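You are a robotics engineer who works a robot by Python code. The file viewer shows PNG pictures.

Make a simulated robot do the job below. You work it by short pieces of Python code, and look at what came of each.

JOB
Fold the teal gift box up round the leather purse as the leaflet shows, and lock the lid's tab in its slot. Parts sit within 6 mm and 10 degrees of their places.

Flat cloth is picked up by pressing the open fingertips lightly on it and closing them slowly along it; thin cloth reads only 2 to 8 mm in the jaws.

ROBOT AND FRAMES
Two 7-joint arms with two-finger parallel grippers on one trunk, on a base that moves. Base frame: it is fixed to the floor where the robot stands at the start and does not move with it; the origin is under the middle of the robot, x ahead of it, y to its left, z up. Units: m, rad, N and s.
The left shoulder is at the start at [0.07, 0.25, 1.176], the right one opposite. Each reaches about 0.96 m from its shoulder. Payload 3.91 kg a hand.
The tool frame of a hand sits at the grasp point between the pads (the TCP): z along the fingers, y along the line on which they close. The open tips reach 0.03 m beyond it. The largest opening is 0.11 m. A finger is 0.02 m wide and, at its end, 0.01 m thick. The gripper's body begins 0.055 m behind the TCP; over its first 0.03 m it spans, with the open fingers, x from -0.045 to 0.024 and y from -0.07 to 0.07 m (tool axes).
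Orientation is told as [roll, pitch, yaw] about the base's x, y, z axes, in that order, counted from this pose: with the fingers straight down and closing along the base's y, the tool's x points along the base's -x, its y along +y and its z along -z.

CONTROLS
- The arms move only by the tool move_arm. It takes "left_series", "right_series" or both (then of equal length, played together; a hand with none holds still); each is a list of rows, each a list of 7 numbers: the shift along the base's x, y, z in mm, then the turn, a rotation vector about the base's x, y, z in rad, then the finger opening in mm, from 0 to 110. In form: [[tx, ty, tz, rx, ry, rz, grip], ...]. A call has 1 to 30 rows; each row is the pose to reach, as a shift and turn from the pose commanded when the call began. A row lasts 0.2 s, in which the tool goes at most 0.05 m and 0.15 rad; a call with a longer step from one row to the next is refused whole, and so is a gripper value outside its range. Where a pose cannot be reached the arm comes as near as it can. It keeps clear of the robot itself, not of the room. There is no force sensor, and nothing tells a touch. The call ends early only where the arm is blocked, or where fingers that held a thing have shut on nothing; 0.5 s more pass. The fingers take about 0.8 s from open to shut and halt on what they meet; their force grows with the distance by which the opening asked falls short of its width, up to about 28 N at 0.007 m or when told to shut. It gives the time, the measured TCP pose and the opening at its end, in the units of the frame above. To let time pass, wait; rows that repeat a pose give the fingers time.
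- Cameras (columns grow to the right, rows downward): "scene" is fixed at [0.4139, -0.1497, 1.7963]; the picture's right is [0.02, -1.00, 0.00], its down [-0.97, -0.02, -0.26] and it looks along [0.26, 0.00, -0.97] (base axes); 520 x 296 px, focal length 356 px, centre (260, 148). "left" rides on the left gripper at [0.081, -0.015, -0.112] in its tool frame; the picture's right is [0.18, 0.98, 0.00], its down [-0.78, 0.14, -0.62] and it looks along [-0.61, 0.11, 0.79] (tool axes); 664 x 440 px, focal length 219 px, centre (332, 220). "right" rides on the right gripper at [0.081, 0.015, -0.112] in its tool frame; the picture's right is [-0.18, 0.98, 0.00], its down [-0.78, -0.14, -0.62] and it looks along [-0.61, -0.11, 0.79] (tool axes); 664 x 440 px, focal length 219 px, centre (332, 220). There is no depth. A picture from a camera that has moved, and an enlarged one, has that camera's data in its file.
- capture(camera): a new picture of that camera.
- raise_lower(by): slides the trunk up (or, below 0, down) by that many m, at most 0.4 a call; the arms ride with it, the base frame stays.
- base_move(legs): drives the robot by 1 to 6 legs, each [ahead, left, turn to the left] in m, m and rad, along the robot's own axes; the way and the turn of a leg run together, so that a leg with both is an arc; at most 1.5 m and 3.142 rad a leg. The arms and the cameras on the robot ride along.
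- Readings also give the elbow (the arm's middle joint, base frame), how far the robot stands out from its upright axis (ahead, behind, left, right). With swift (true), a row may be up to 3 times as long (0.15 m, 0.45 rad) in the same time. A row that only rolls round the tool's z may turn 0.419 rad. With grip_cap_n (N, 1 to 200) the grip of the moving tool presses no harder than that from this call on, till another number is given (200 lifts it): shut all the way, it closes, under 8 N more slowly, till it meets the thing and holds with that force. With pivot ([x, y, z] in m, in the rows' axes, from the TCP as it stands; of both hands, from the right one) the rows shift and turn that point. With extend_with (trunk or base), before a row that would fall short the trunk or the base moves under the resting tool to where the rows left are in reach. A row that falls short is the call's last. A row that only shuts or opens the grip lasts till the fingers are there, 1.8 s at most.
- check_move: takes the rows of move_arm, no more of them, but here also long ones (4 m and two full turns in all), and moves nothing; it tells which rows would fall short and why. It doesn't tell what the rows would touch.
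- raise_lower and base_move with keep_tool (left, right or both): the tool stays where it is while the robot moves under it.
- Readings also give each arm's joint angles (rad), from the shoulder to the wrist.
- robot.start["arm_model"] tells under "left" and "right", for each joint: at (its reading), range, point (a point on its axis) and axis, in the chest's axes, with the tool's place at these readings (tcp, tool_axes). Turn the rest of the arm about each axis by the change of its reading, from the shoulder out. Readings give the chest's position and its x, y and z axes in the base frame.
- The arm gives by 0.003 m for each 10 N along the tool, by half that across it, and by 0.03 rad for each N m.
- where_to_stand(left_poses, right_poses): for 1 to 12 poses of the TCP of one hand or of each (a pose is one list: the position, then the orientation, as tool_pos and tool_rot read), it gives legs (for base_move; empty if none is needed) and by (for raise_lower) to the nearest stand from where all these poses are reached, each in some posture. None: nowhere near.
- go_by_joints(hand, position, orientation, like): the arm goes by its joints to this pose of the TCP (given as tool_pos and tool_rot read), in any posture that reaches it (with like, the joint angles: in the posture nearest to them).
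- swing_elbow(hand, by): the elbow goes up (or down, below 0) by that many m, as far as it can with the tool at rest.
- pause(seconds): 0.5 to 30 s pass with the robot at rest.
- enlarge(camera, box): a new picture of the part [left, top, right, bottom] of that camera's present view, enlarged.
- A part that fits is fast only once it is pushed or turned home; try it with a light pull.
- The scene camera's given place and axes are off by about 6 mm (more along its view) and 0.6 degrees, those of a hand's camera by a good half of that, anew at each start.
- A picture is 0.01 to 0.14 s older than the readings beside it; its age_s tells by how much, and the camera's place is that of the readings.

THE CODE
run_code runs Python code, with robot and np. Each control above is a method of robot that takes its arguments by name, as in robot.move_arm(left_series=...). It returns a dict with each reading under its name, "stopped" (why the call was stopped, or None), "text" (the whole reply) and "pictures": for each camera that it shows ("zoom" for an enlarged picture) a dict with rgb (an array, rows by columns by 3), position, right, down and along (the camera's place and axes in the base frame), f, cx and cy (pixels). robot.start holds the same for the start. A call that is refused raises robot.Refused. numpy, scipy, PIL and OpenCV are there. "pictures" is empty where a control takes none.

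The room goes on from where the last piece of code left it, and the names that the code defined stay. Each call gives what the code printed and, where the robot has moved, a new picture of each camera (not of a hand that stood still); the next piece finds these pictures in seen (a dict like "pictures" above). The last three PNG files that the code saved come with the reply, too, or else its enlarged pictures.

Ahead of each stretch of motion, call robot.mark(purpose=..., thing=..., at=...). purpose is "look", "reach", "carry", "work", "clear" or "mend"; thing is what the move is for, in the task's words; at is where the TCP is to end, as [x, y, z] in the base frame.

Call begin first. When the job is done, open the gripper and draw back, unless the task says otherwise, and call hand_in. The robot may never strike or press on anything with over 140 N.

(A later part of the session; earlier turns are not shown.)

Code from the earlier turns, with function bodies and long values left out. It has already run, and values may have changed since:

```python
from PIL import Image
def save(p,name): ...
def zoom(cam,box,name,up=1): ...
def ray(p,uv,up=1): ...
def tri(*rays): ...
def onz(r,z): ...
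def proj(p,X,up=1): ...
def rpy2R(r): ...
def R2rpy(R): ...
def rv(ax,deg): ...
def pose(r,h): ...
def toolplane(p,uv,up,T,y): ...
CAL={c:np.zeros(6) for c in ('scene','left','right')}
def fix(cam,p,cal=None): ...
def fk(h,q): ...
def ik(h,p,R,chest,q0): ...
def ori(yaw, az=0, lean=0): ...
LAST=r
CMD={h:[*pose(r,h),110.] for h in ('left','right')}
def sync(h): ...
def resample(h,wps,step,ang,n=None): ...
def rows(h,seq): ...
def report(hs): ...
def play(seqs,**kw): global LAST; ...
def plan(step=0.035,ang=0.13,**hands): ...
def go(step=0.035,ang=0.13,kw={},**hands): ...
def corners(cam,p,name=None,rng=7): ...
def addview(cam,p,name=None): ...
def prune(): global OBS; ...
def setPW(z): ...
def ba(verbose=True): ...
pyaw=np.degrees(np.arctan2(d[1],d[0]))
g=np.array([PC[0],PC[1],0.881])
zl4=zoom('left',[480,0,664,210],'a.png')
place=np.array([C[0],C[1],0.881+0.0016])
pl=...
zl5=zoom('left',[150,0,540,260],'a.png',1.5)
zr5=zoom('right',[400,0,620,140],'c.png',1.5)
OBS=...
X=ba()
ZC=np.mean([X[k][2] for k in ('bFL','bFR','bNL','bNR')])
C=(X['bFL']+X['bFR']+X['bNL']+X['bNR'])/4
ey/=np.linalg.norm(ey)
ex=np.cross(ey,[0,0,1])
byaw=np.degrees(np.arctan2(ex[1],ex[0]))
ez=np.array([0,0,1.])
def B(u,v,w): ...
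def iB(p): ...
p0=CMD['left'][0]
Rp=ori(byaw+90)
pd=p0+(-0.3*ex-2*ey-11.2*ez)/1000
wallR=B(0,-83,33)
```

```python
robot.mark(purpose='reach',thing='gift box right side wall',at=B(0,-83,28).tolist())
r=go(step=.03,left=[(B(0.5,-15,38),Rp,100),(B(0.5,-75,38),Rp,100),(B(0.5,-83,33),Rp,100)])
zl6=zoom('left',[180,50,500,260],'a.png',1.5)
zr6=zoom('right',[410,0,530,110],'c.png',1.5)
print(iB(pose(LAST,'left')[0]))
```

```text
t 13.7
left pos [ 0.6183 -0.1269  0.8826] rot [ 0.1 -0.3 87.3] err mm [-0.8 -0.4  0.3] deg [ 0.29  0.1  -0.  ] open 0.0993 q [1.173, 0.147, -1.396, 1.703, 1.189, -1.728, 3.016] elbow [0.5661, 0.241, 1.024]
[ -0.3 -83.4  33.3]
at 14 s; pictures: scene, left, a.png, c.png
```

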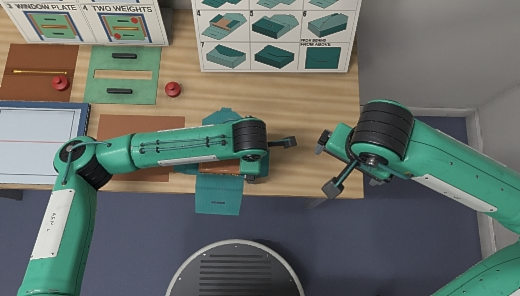

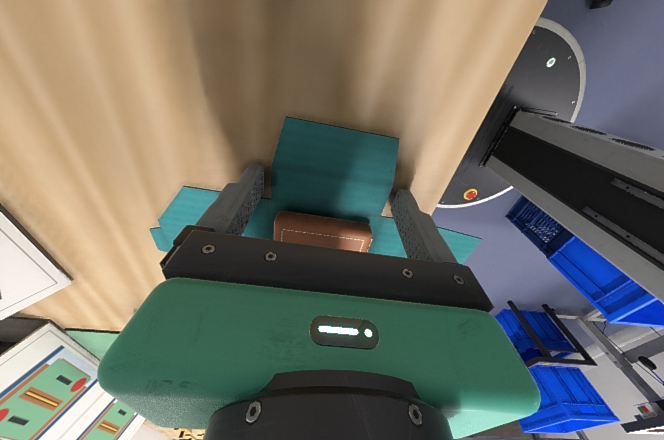

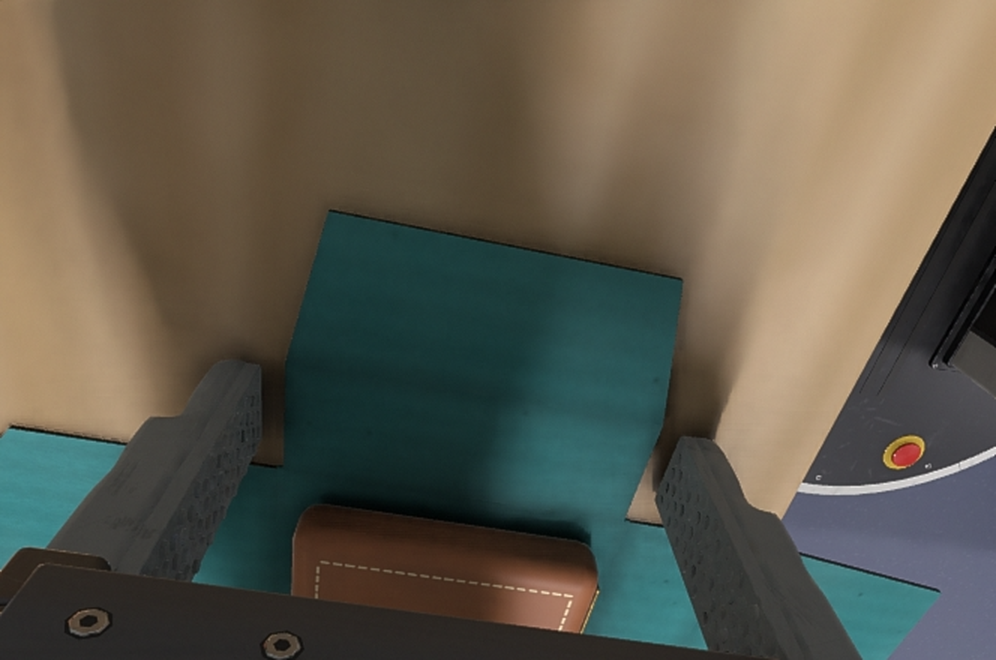

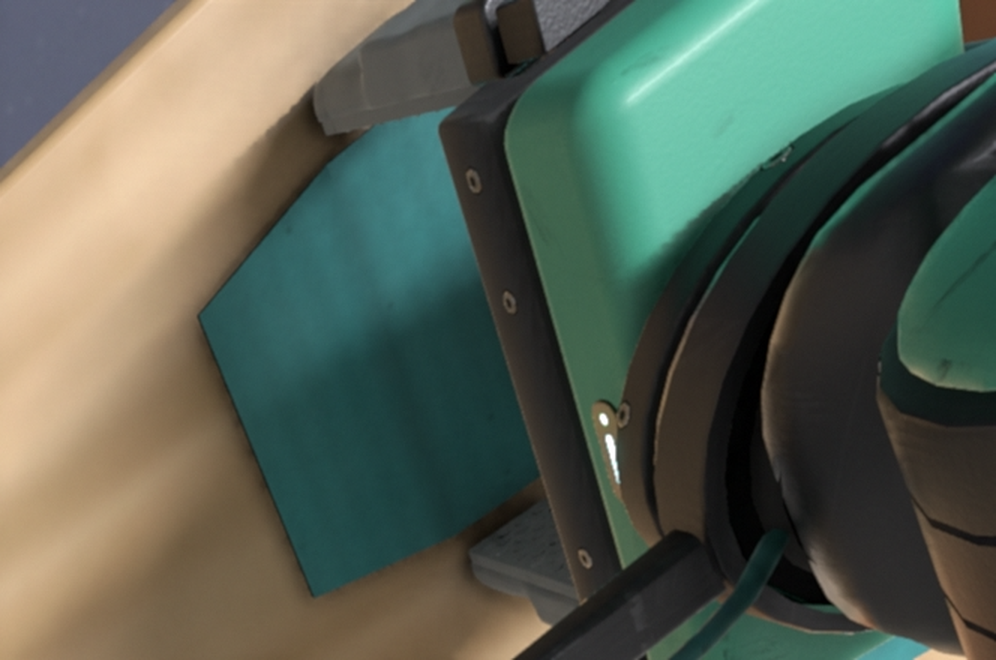

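```python
for k,uv in {'bFR':(282,467),'bNR':(626,521),'lidSR':(11,429),'frR':(940,592),'fRF':(330,213),'fRN':(682,280)}.items(): OBS.append(('left',zl6,uv,1.5,k))
X=ba(False)
for k in ('bFL','bFR','bNL','bNR','fRF','fRN','frR','lidSR','lea1','lea2'): print(k,iB(X[k]))
for w_ in (0,-1,-2): print(w_,[iB(onz(ray(fix('left',zl6),uv,1.5),C[2]+w_/1000)) for uv in [(282,467),(626,521),(11,429),(940,592)]])
print('purse',[iB(onz(ray(fix('left',zl6),uv,1.5),C[2]+.019)) for uv in [(318,562),(572,596)]])
print(CAL)
```

```text
bFL [44.3 63.5 -0.6]
bFR [ 45.5 -63.9  -0.6]
bNL [-44.6  63.6  -1.2]
bNR [-45.6 -63.9   0.4]
fRF [  36.9 -127.3    0.1]
fRN [ -37.3 -127.6   -0. ]
frR [-145.3  -56.2    0. ]
lidSR [111.2 -63.3  -0.4]
lea1 [-68.3 137.3  -2.4]
lea2 [116.7 112.5  -1.4]
0 [array([ 44.5, -65.6,   0. ]), array([-46.9, -65.1,   0. ]), array([109.6, -64.7,   0. ]), array([-145.9,  -56.9,    0. ])]
-1 [array([ 44.7, -65. ,  -1. ]), array([-47.3, -64.4,  -1. ]), array([110.3, -64. ,  -1. ]), array([-146.9,  -56.2,   -1. ])]
-2 [array([ 44.9, -64.3,  -2. ]), array([-47.8, -63.7,  -2. ]), array([110.9, -63.3,  -2. ]), array([-148. ,  -55.4,   -2. ])]
purse [array([ 31.5, -52.3,  19. ]), array([-33.1, -52.7,  19. ])]
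{'scene': array([ 0.0001,  0.0024,  0.0078, -0.0091,  0.0005,  0.002 ]), 'left': array([ 0.0016,  0.0003, -0.0028,  0.0014,  0.0022, -0.0046]), 'right': array([ 0.0011, -0.0013, -0.0005,  0.0009,  0.0049, -0.0011])}
at 14 s; pictures: none, as the robot has not moved
```

```python
pw=B(0,-83,26.6)
r=play({'left':[(B(0,-83,29.5),Rp,97),(pw,Rp,97),(pw,Rp,75)]},grip_cap_n=6)
print(iB(pose(LAST,'left')[0]))
zl6=zoom('left',[220,100,460,240],'a.png',1.5)
```

```text
t 15.2
left pos [ 0.6186 -0.1267  0.8802] rot [-0.1  0.1 87.4] err mm [-0.  -0.2  4.3] deg [-0.06 -0.05  0.11] open 0.0903 q [1.169, 0.147, -1.398, 1.7, 1.183, -1.723, 3.014] elbow [0.5648, 0.2367, 1.0236]
[  0.  -83.2  30.9]
at 15 s; pictures: scene, left, a.png
```

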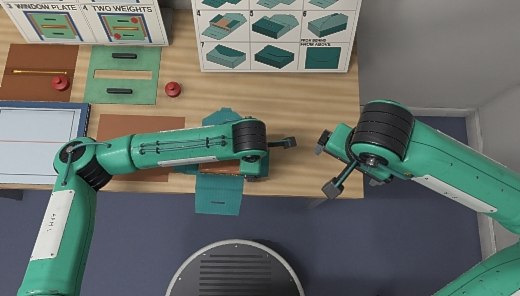

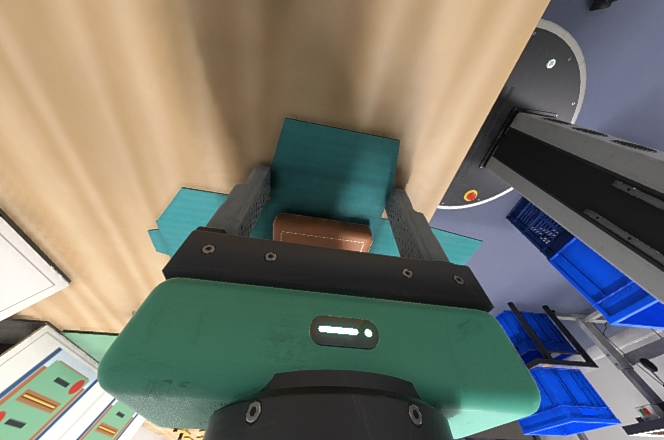

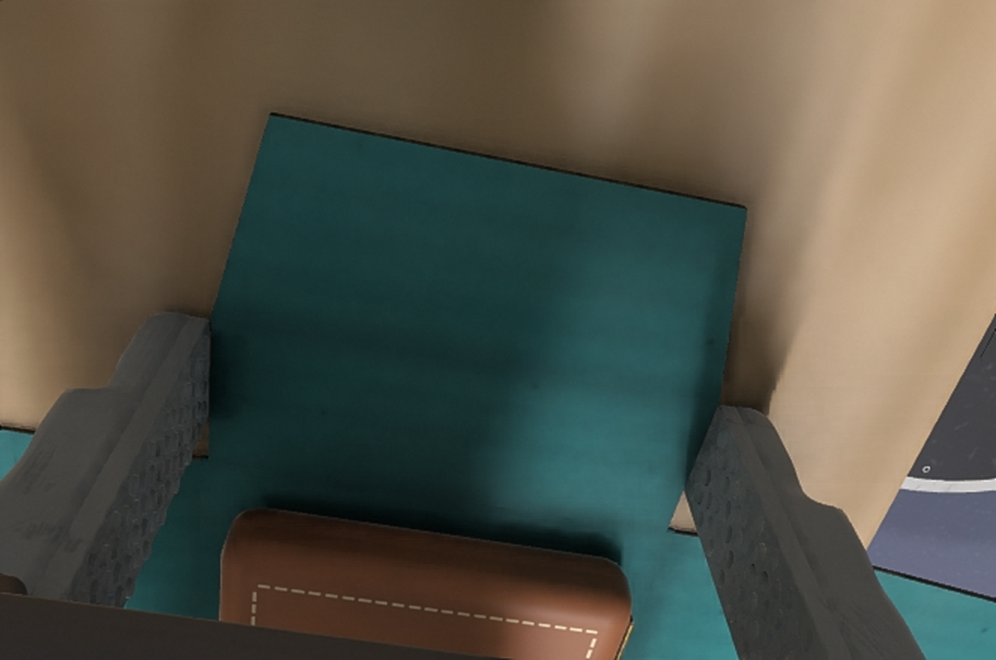

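```python
def arc(p,R,c,ax,deg): M=rv(ax,deg); return c+M@(p-c),M@R
pw=B(0,-83,30.4);cr=B(0,-64,0.5)
seq=[(*arc(pw,Rp,cr,ex,-a),83) for a in (2,7,14,21,28,35,42,47,50)]
print(robot.check_move(left_series=rows('left',seq))['text'])
robot.mark(purpose='work',thing='gift box right side wall',at=seq[-1][0].tolist())
r=play({'left':seq})
zl7=zoom('left',[180,50,500,260],'a.png',1.5)
zr7=zoom('right',[410,0,560,110],'c.png',1.5)
```

```text
every row is in reach
t 17.4
left pos [ 0.6193 -0.0962  0.8849] rot [-0.1 49.7 87.3] err mm [-0.7  0.6  1.3] deg [ 0.27 -0.05 -0.01] open 0.0902 q [0.792, 0.49, -1.075, 1.901, 1.346, -1.042, 2.616] elbow [0.4629, 0.3717, 0.9293]
at 17 s; pictures: scene, left, a.png, c.png
```

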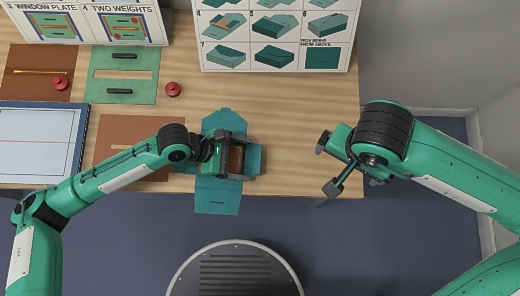

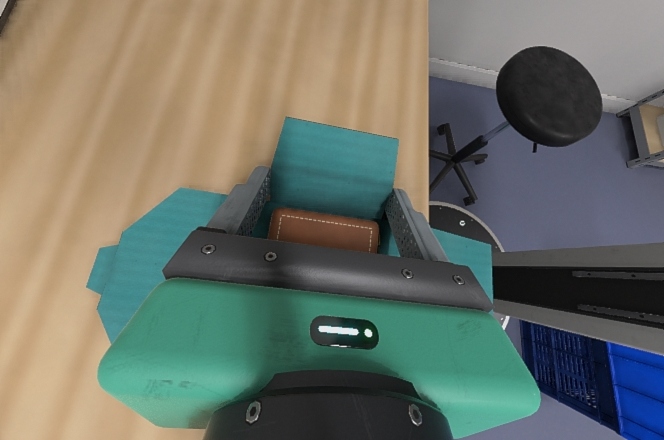

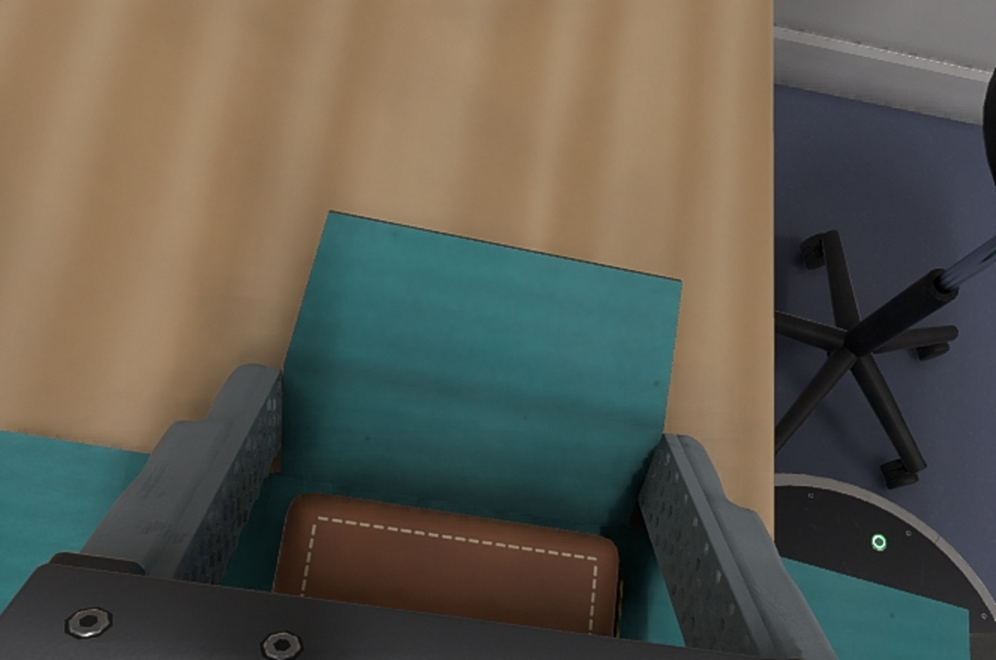

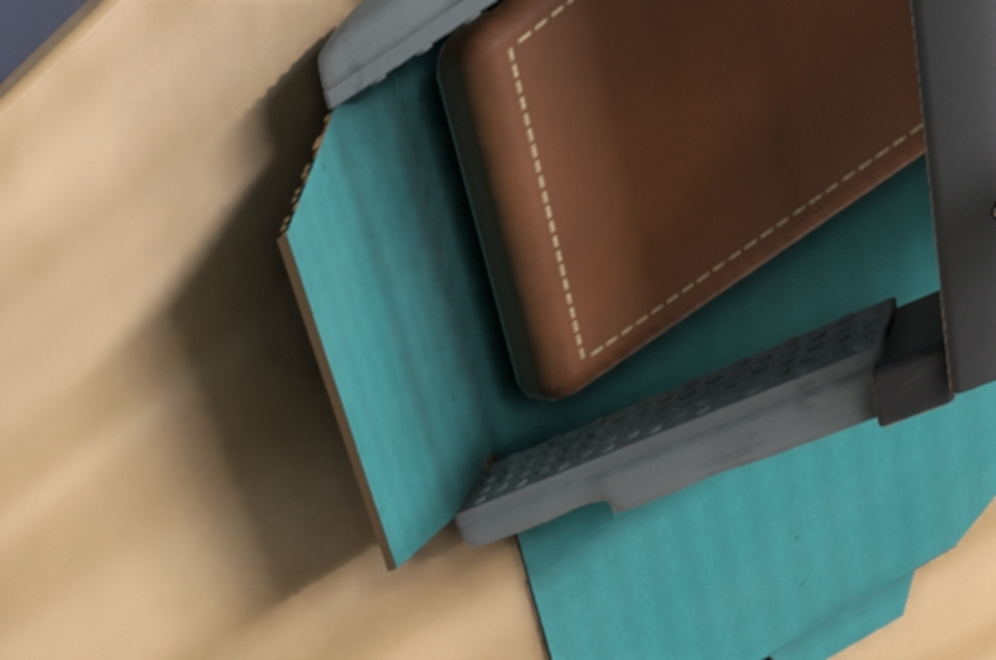

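```python
def RL(l): return ori(byaw+90,byaw+90,l)
def RR(l): return ori(byaw-90,byaw-90,l)
def tip(u,v,w,R): return B(u,v,w)-0.03*R[:,2]
def tipof(h): p,R=pose(LAST,h); return iB(p+0.03*R[:,2])
p,R,_=CMD['left'];print(tipof('left'))
end=tip(0,200,35,RL(52))
robot.mark(purpose='clear',thing='gift box right side wall',at=end.tolist())
pl=plan(step=.04,left=[(tip(0,-55,35,R),R,103),(tip(0,0,48,R),R,103),(tip(0,60,48,R),R,70),(end,RL(52),0)])
pl['left']=[(p,R,103)]+[(a,b,103 if i<3 else c) for i,(a,b,c) in enumerate(pl['left'])]
print(robot.check_move(left_series=rows('left',pl['left']))['text'])
r=play(pl)
zs8=zoom('scene',[170,130,290,198],'a.png',2)
zr8=zoom('right',[410,0,560,110],'c.png',1.5)
```

```text
[ -0.7 -75.6  16.2]
every row is in reach
t 20.1
left pos [0.6348 0.1789 0.9028] rot [ 0.2 52.1 87.6] err mm [ 1.9 -0.9  0. ] deg [-0.13  0.11  0.15] open 0.0792 q [0.606, 1.044, -0.764, 1.892, 1.936, -1.141, 2.014] elbow [0.3333, 0.54, 1.0085]
at 21 s; pictures: scene, left, a.png, c.png
```

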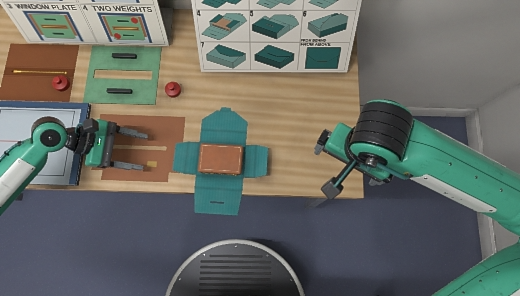

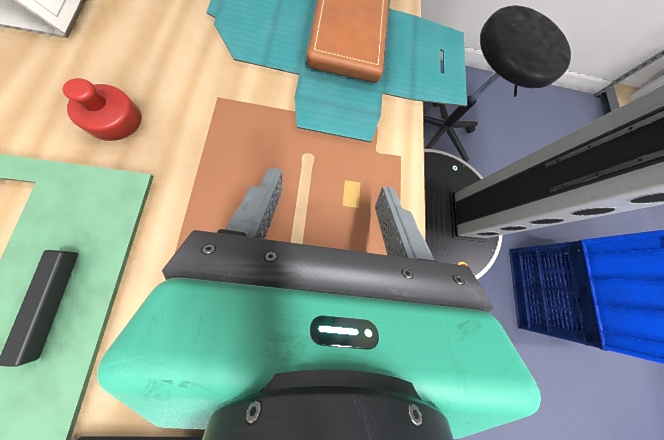

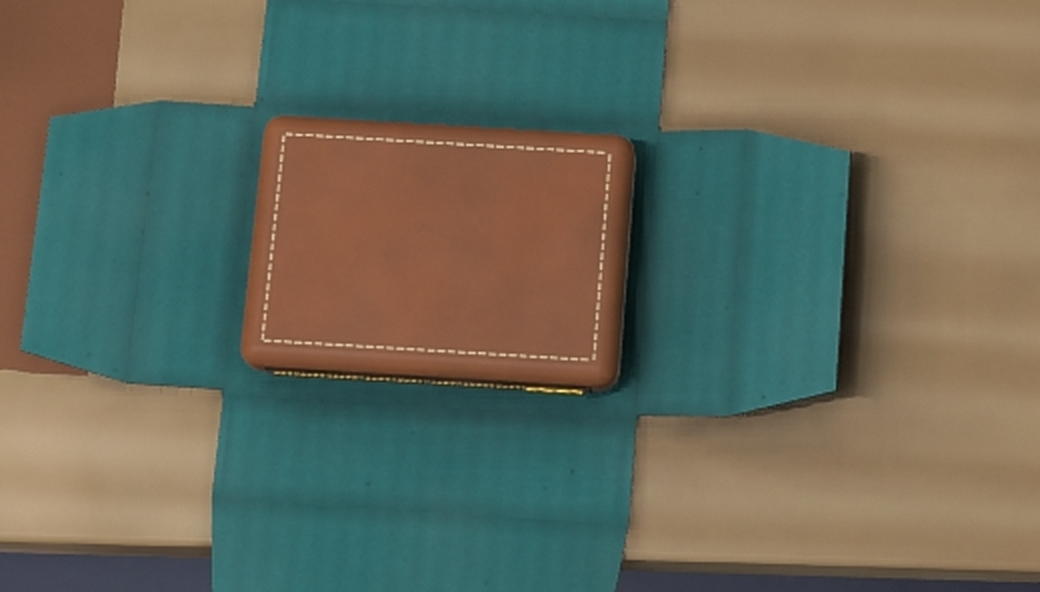

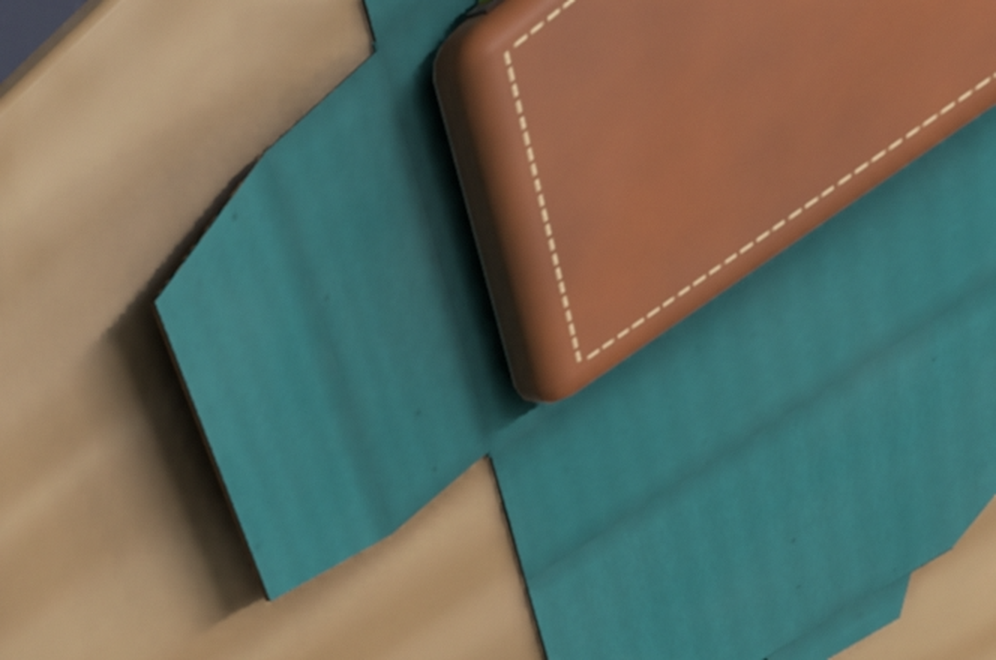

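```python
def T2(*a): 
    x,e=tri(*[ray(fix(c,p),uv,up) for c,p,uv,up in a]);return iB(x),[float(i) for i in e]
for n,s_,r_ in [('fRN',(836,389),(157,301)),('fRF',(850,152),(272,599)),('bNR',(637,415),(375,51)),('bFR',(661,130),(489,454)),('wRN',(735,415),(265,152)),('wRF',(752,129),(392,535)),('pN',(594,360),(507,51)),('pF',(611,153),(581,362))]:
    print(n,T2(('scene',zs8,s_,2),('right',zr8,r_,1.5)))
r=robot.capture(camera='left');save(r['pictures']['left'],'a.png')
```

```text
fRN (array([ -37.2, -122.5,   18.9]), [0.2, 0.2])
fRF (array([  37.4, -122.7,   18.2]), [0.1, 0.1])
bNR (array([-44.8, -61.9,  -3.4]), [0.0, 0.0])
bFR (array([ 46.1, -63.1,  -0.7]), [0.4, 0.4])
wRN (array([-46. , -92.5,  13.3]), [0.2, 0.2])
wRF (array([ 44.8, -91.8,  10.9]), [0.0, 0.0])
pN (array([-32.2, -48.8,  17.5]), [0.1, 0.1])
pF (array([ 32.7, -49.2,  18. ]), [0.2, 0.2])
at 23 s; pictures: a.png
```

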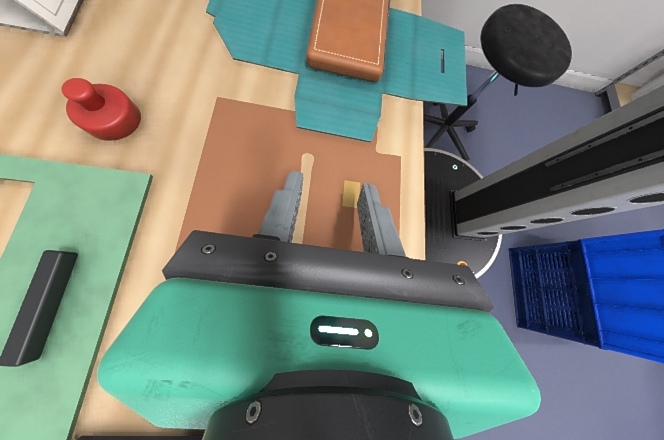

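```python
sync('right')
robot.mark(purpose='reach',thing='gift box left side wall',at=B(0,83,30).tolist())
pl=plan(step=.045,right=[(B(-10,20,130),ori(-80),102),(B(0,80,60),RR(0),102),(B(0,83,37),RR(0),102)])
print(robot.check_move(right_series=rows('right',pl['right']))['text'])
r=play(pl)
zr9=zoom('right',[170,50,490,260],'a.png',1.5)
zl9=zoom('left',[230,0,470,160],'c.png',1.5)
print(tipof('right'))
```

```text
every row is in reach
t 26.3
right pos [0.6254 0.038  0.8877] rot [ -0.1   0.1 -92.6] err mm [-1.  -1.3  1.4] deg [0.06 0.05 0.03] open 0.1008 q [1.396, 0.133, -1.63, 1.665, -1.754, 1.503, 0.017] elbow [0.5892, -0.332, 1.1079]
[-0.9 81.7  8.4]
at 26 s; pictures: scene, right, left, a.png, c.png
```

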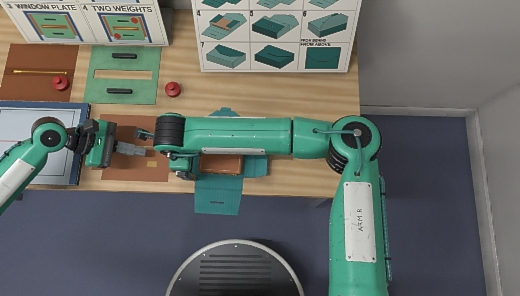

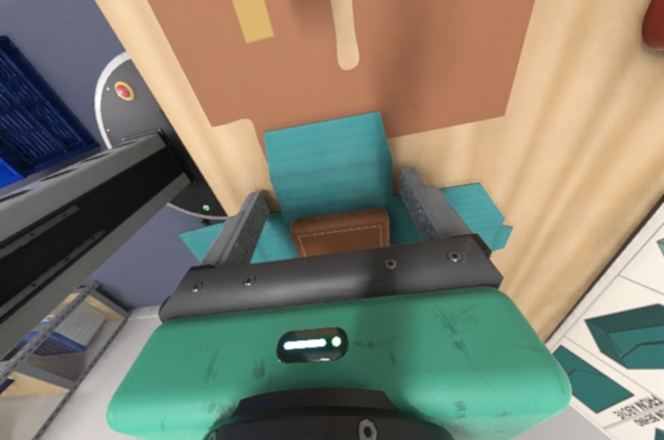

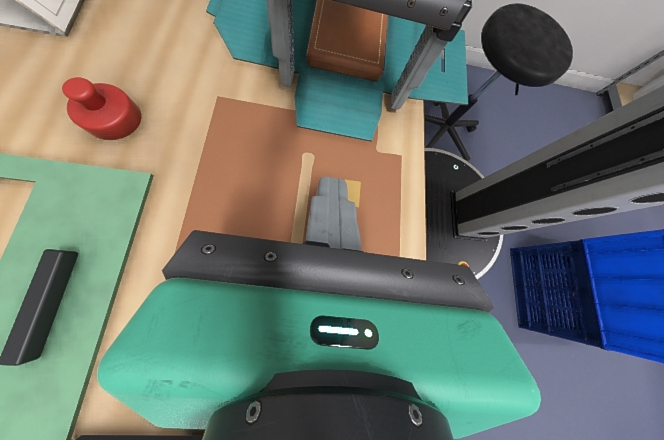

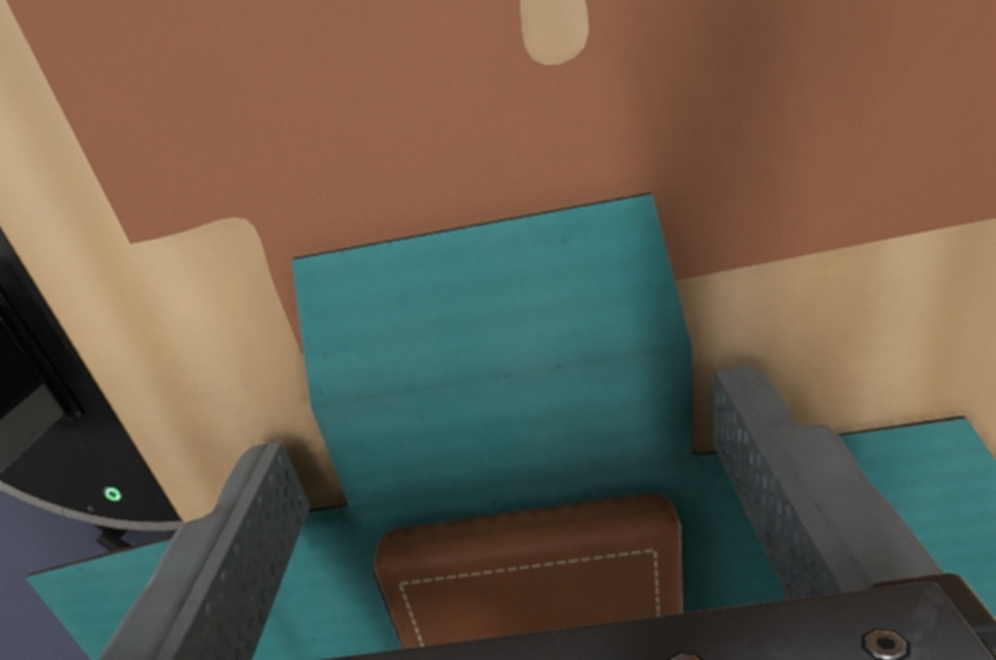

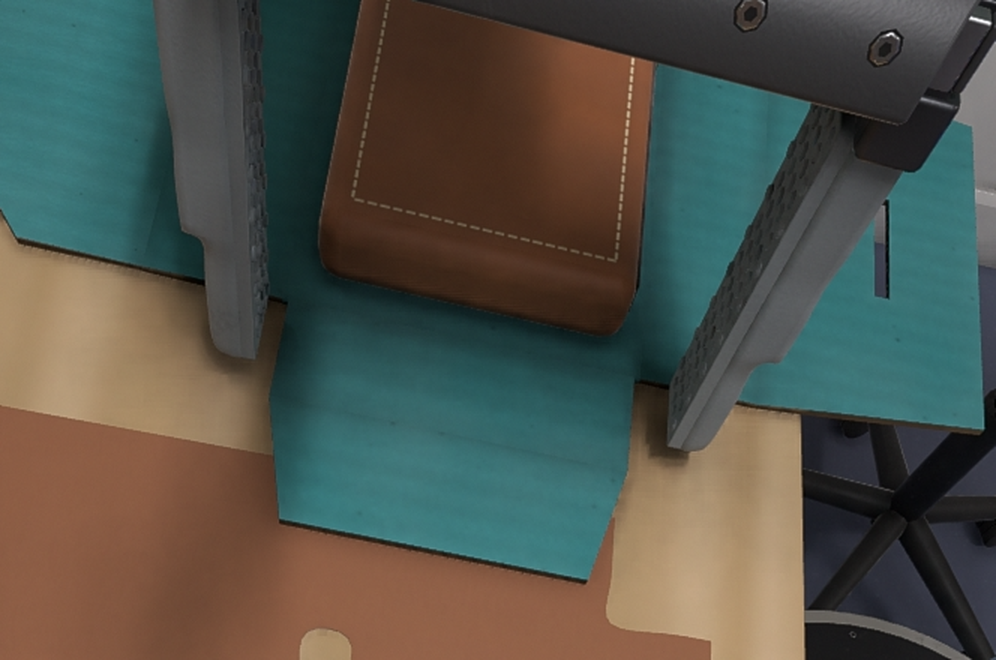

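```python
for n,r_,l_ in [('bFL',(692,455),(286,299)),('bNL',(346,507),(635,380)),('fLF',(652,195),(279,519)),('fLN',(293,259),(587,579)),('pF',(655,551),(353,199)),('pN',(401,584),(616,260))]:
    print(n,T2(('right',zr9,r_,1.5),('left',zl9,l_,1.5)),iB(onz(ray(fix('right',zr9),r_,1.5),C[2]+.001)))
pw=B(0.8,84,28)
r=play({'right':[(B(0.8,84,32),RR(0),97),(pw,RR(0),97),(pw,RR(0),83)]},grip_cap_n=6)
print(tipof('right'))
zl9b=zoom('left',[260,50,420,150],'c.png',1.5)
```

```text
bFL (array([44.5, 73.3, 11.3]), [1.1, 1.1]) [47.8 66.2  1. ]
bNL (array([-44.8,  65.8,   1.9]), [1.5, 1.5]) [-43.5  65.9   1. ]
fLF (array([ 37.6, 130.6,   8.4]), [1.5, 1.5]) [ 40.3 128.7   1. ]
fLN (array([-34.6, 130.2,   6.6]), [1.9, 1.9]) [-34.5 129.3   1. ]
pF (array([31.9, 59.9, 28.2]), [1.6, 1.6]) [37.3 36.1  1. ]
pN (array([-31.2,  52.7,  21.2]), [2.0, 2.0]) [-36.3  36.5   1. ]
t 27.9
right pos [0.6254 0.0385 0.8809] rot [  0.1  -0.1 -92.6] err mm [-1.8 -1.8  3.6] deg [-0.06 -0.05  0.03] open 0.09 q [1.388, 0.126, -1.637, 1.651, -1.763, 1.496, 0.014] elbow [0.5903, -0.3282, 1.1035]
[-0.9 82.1  1.6]
at 28 s; pictures: scene, right, c.png
```

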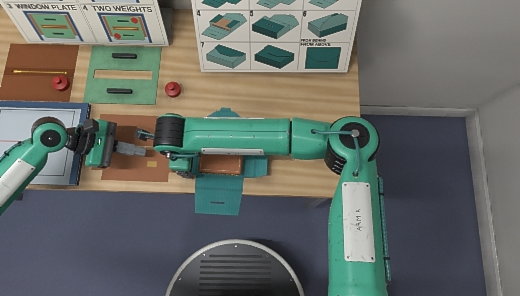

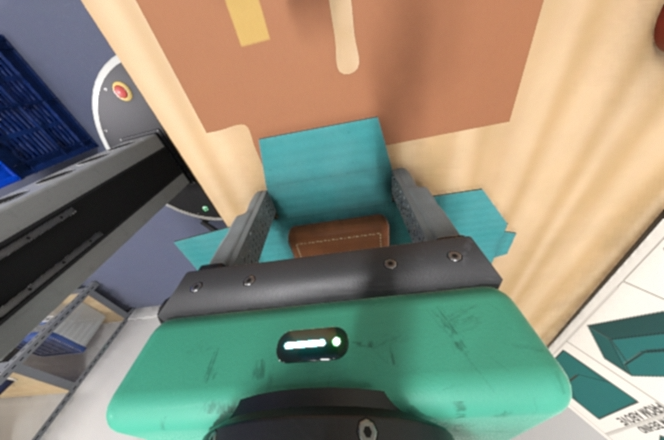

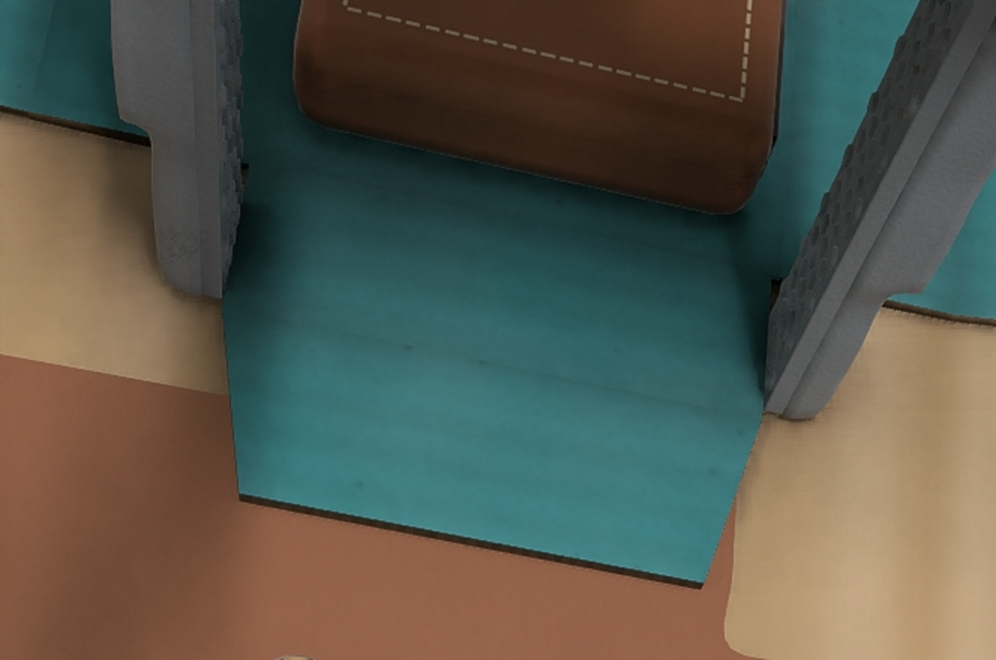

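```python
CMD['right'][0]=CMD['right'][0]+np.array([-.0013,-.0015,.0008])
u_,v_,_=iB(CMD['right'][0]);pw=B(u_,v_,30.9);cr=B(0,64.5,0.8)
seq=[(*arc(pw,RR(0),cr,ex,a),83) for a in (2,8,15,23,31,39,46,51,54)]
print(robot.check_move(right_series=rows('right',seq))['text'])
robot.mark(purpose='work',thing='gift box left side wall',at=seq[-1][0].tolist())
r=play({'right':seq})
zl10=zoom('left',[230,0,470,160],'c.png',1.5);print(tipof('right'))
```

```text
every row is in reach
t 30.2
right pos [0.6245 0.0078 0.8832] rot [  0.2  53.9 -92.6] err mm [0.  0.8 0.9] deg [-0.09 -0.13 -0.15] open 0.0899 q [1.021, 0.565, -1.398, 1.908, -1.759, 0.686, -0.365] elbow [0.4958, -0.5003, 0.9957]
[-0.3 75.7 16.2]
at 30 s; pictures: scene, right, c.png
```

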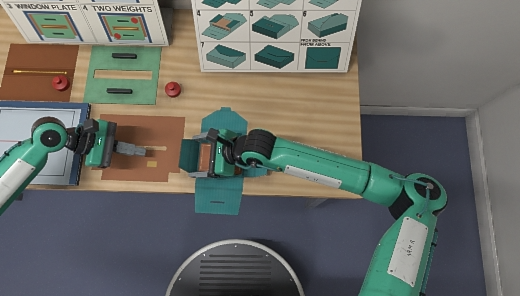

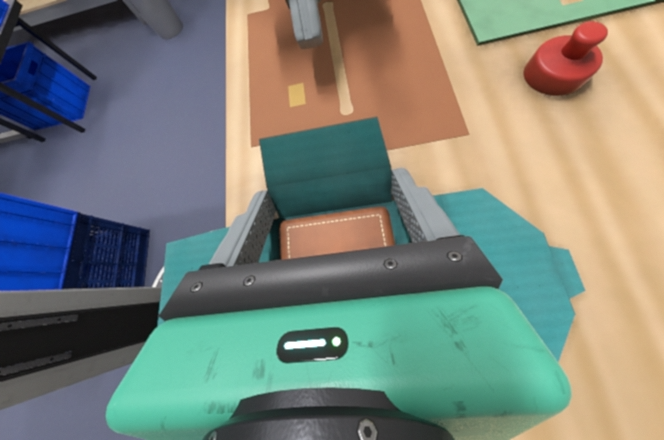

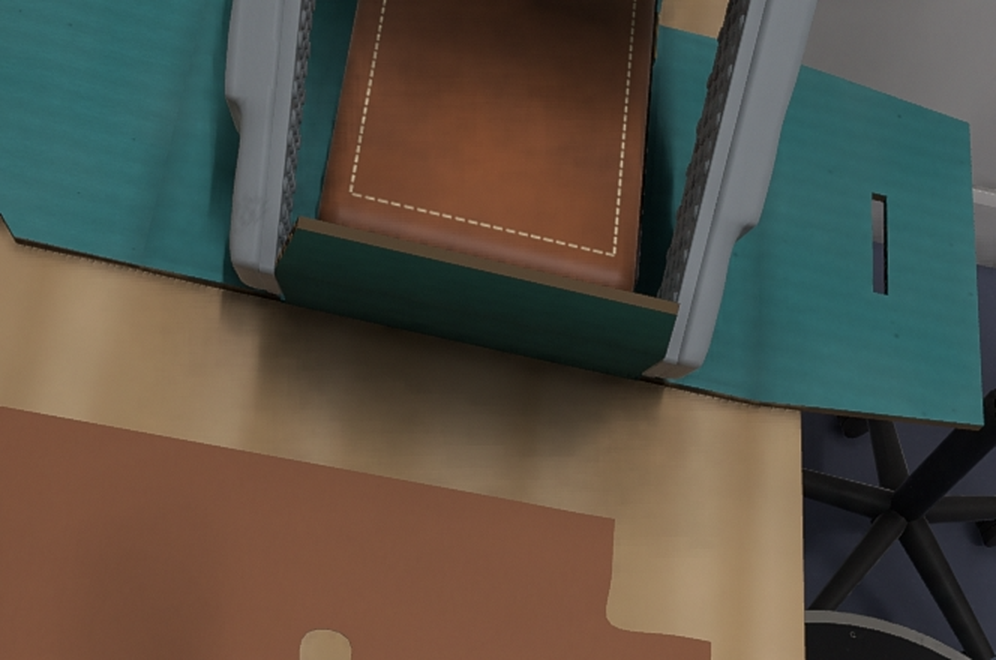

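```python
e=tip(0,112,14,RL(45))
robot.mark(purpose='reach',thing='gift box side flaps',at=e.tolist())
pl=plan(step=.035,left=[(tip(0,140,17,RL(46)),RL(46),0),(e,RL(45),0)])
p,R,_=CMD['right']
pr=plan(step=.04,right=[(tip(0,55,35,R),R,103),(tip(0,0,48,R),R,103),(tip(0,-60,48,RR(48)),RR(48),70),(tip(0,-125,42,RR(40)),RR(40),10),(tip(0,-146,30,RR(35)),RR(35),0),(tip(0,-142,12,RR(35)),RR(35),0)])['right']
pr=[(p,R,83)]*2+[(p,R,103)]*2+[(a,b,103 if i<3 else c) for i,(a,b,c) in enumerate(pr)]
pl={'left':pl['left']+[pl['left'][-1]]*(len(pr)-len(pl['left'])),'right':pr}
print(robot.check_move(**{h+'_series':rows(h,s) for h,s in pl.items()})['text'])
r=play(pl,grip_cap_n=200)
print(tipof('left'),tipof('right'))
zs11=zoom('scene',[160,125,290,198],'a.png',2)
zr11=zoom('right',[190,0,490,220],'b.png',1.5)
zl11=zoom('left',[190,0,490,220],'c.png',1.5)
```

```text
every row is in reach
t 33.9
left pos [0.6282 0.0916 0.8845] rot [ 0.3 45.1 87.5] err mm [-0.5  2.1 -0. ] deg [-0.08  0.21  0.03] open 0.0003 q [0.719, 0.88, -0.922, 1.963, 1.637, -1.124, 2.307] elbow [0.3853, 0.497, 0.9823]
right pos [ 0.6165 -0.201   0.8872] rot [  0.1  35.  -92.8] err mm [1.5 1.6 1.3] deg [ 0.01 -0.05 -0.11] open 0.0 q [1.117, 0.99, -1.398, 2.066, -1.58, 0.962, -0.565] elbow [0.413, -0.6259, 1.0732]
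[ -0.7 114.1  14. ] [   1.4 -140.3   13.3]
at 34 s; pictures: scene, right, left, a.png, b.png, c.png
```

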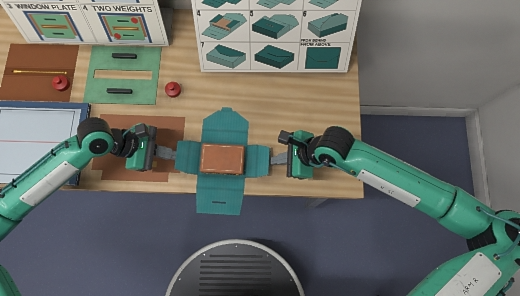

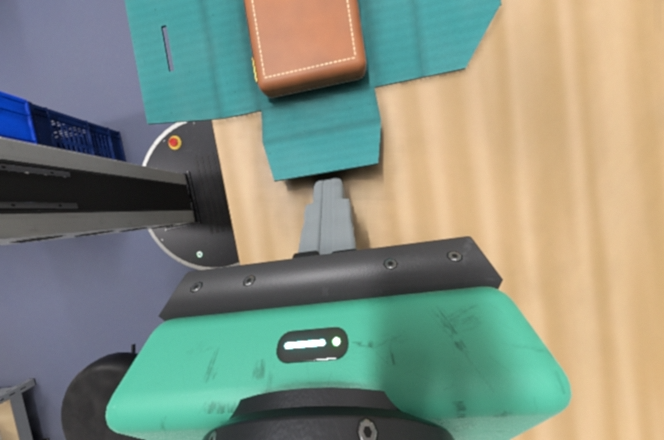

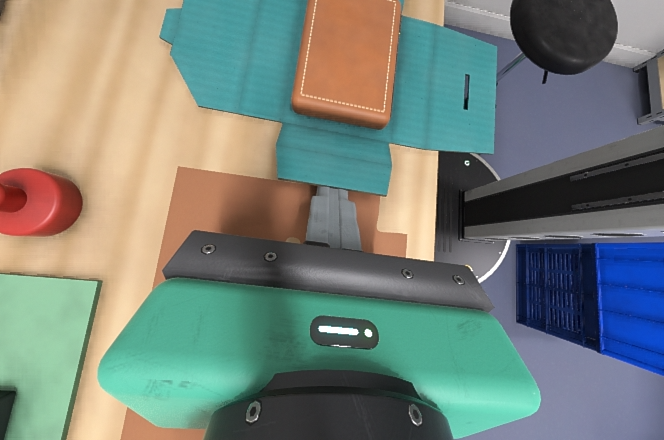

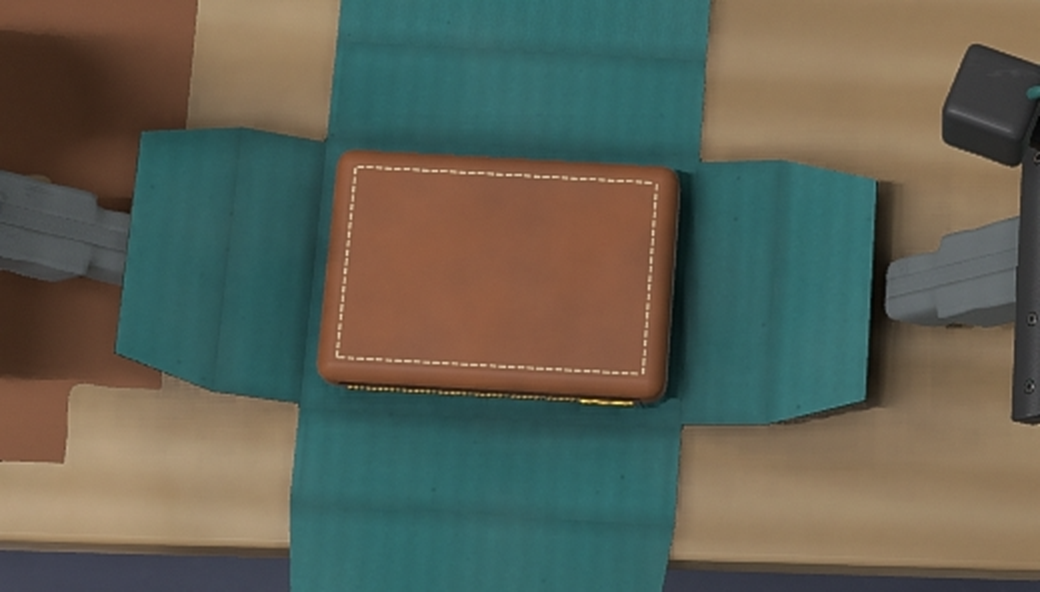

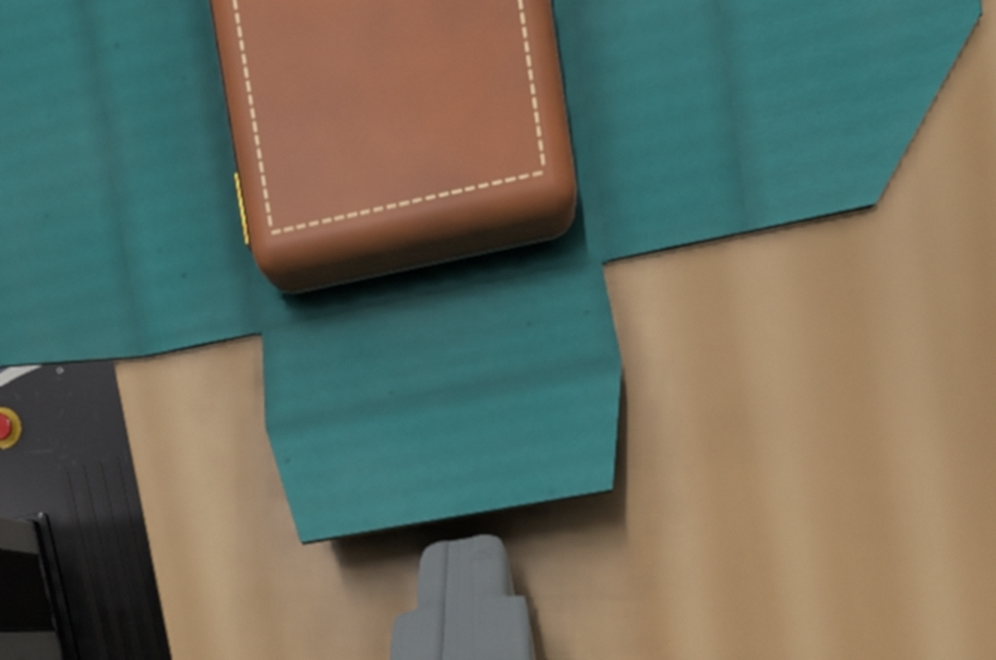

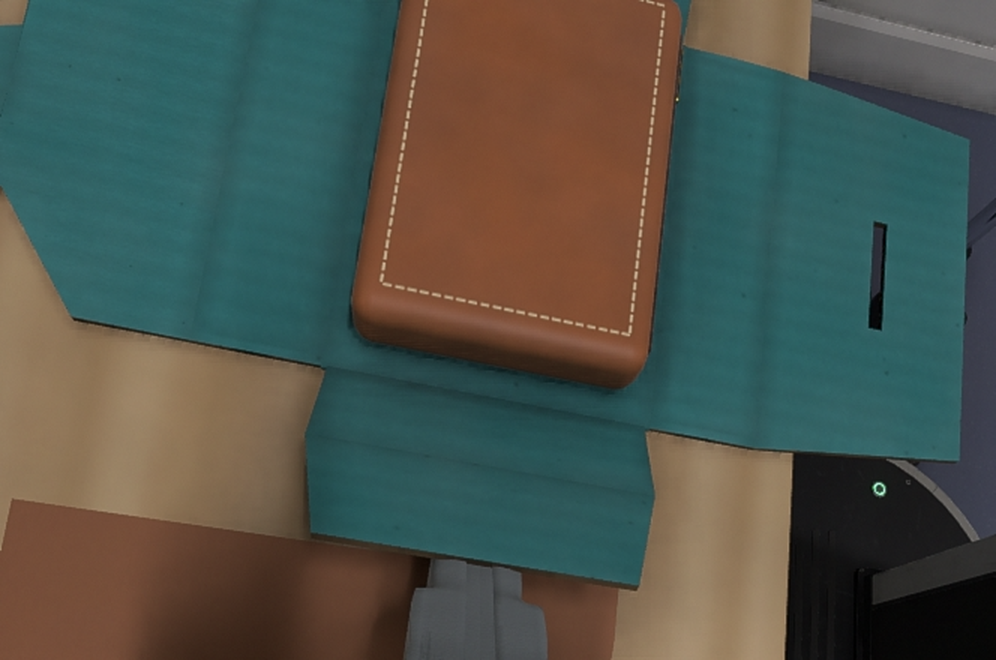

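```python
for n,s_,r_ in [('fRN',(865,399),(302,541)),('fRF',(877,181),(612,489)),('bNR',(682,424),(262,333)),('bFR',(701,162),(603,260)),('pN',(643,374),(272,234)),('pF',(658,183),(545,171)),('wRF',(786,160),(622,369))]:
    print(n,T2(('scene',zs11,s_,2),('right',zr11,r_,1.5)))
for n,s_,r_ in [('fLN',(117,353),(638,584)),('fLF',(142,131),(311,533)),('bNL',(299,403),(646,429)),('bFL',(327,141),(324,366)),('pN',(337,358),(631,335)),('pF',(355,166),(380,284)),('wLF',(240,127),(305,434))]:
    print(n,T2(('scene',zs11,s_,2),('left',zl11,r_,1.5)))
```

```text
fRN (array([ -35.9, -127.1,   18.9]), [0.3, 0.3])
fRF (array([  39.3, -126.7,   15. ]), [0.2, 0.2])
bNR (array([-44.6, -66.8,  -0.8]), [0.3, 0.3])
bFR (array([ 46.6, -66.5,  -0.2]), [0.5, 0.5])
pN (array([-31.8, -53.7,  17.5]), [0.2, 0.2])
pF (array([ 33.5, -53.7,  18.1]), [0.4, 0.4])
wRF (array([ 47.4, -95.6,   4.1]), [0.1, 0.1])
fLN (array([-38.1, 115.4,  33.6]), [0.3, 0.3])
fLF (array([ 35.7, 116.2,  34.7]), [0.4, 0.4])
bNL (array([-46.3,  61. ,   3.9]), [0.4, 0.4])
bFL (array([44.4, 60.9,  3.5]), [0.2, 0.2])
pN (array([-33.5,  46.6,  21.9]), [0.2, 0.2])
pF (array([31.4, 47.2, 21.9]), [0.4, 0.4])
wLF (array([43.4, 87.6, 18.8]), [0.3, 0.3])
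at 34 s; pictures: none, as the robot has not moved
```

```python
C=B(0,-2.9,0)
def lead(h,v,w,l,u=0,corner=1):
    # pose with the upper (1) or lower (-1) tip edge at |v|,w
    R=RL(l) if h=='left' else RR(l);s=1 if h=='left' else -1
    return (B(u,s*v,w)-0.03*R[:,2]-corner*0.01*R[:,0],R,0)
CMD['right'][0]=CMD['right'][0]+np.array([.0007,.001,.0008])
def pol(r,a): return 64+r*np.cos(np.radians(a)),1+r*np.sin(np.radians(a))
R_=[lead('right',128,13,30),lead('right',126,10.3,25),lead('right',122,10.3,25),lead('right',120,15,30),lead('right',116.5,22,38),lead('right',111,28,45)]
L_=[tuple(CMD['left'])]*5+[lead('left',107,24,45)]
for a,rr in [(38,52),(46,51),(54,51),(62,51),(70,51),(78,51),(85,51),(90,51)]:
    R_.append(lead('right',*pol(rr,a),45));L_.append(lead('left',*pol(50 if a<50 else rr,a),45))
pl={'left':L_,'right':R_}
print(robot.check_move(**{h+'_series':rows(h,s) for h,s in pl.items()})['text'])
robot.mark(purpose='work',thing='gift box side walls',at=R_[-1][0].tolist())
r=play(pl)
print(tipof('left'),tipof('right'))
def look(sb=[160,120,290,194]):
    global zS,zR,zL
    zS=zoom('scene',sb,'a.png',2);zR=zoom('right',[160,20,510,250],'b.png',1.5);zL=zoom('left',[160,20,510,250],'c.png',1.5)
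look()
```

```text
every row is in reach
t 37.8
left pos [0.6258 0.0445 0.9133] rot [ 0.3 45.1 87.5] err mm [-0.9 -1.2 -2.1] deg [-0.08  0.21  0.03] open 0.0003 q [0.791, 0.792, -0.944, 2.005, 1.571, -1.154, 2.464] elbow [0.4161, 0.4711, 0.9747]
right pos [ 0.6197 -0.1403  0.9157] rot [ -0.3  44.9 -92.9] err mm [ 1.7 -1.6  0.3] deg [-0.13  0.21  0.01] open 0.0 q [1.101, 0.899, -1.356, 2.066, -1.538, 0.855, -0.525] elbow [0.4363, -0.6017, 1.0585]
[-0.9 69.8 42.8] [  1.7 -72.7  45.1]
at 38 s; pictures: scene, right, left, a.png, b.png, c.png
```

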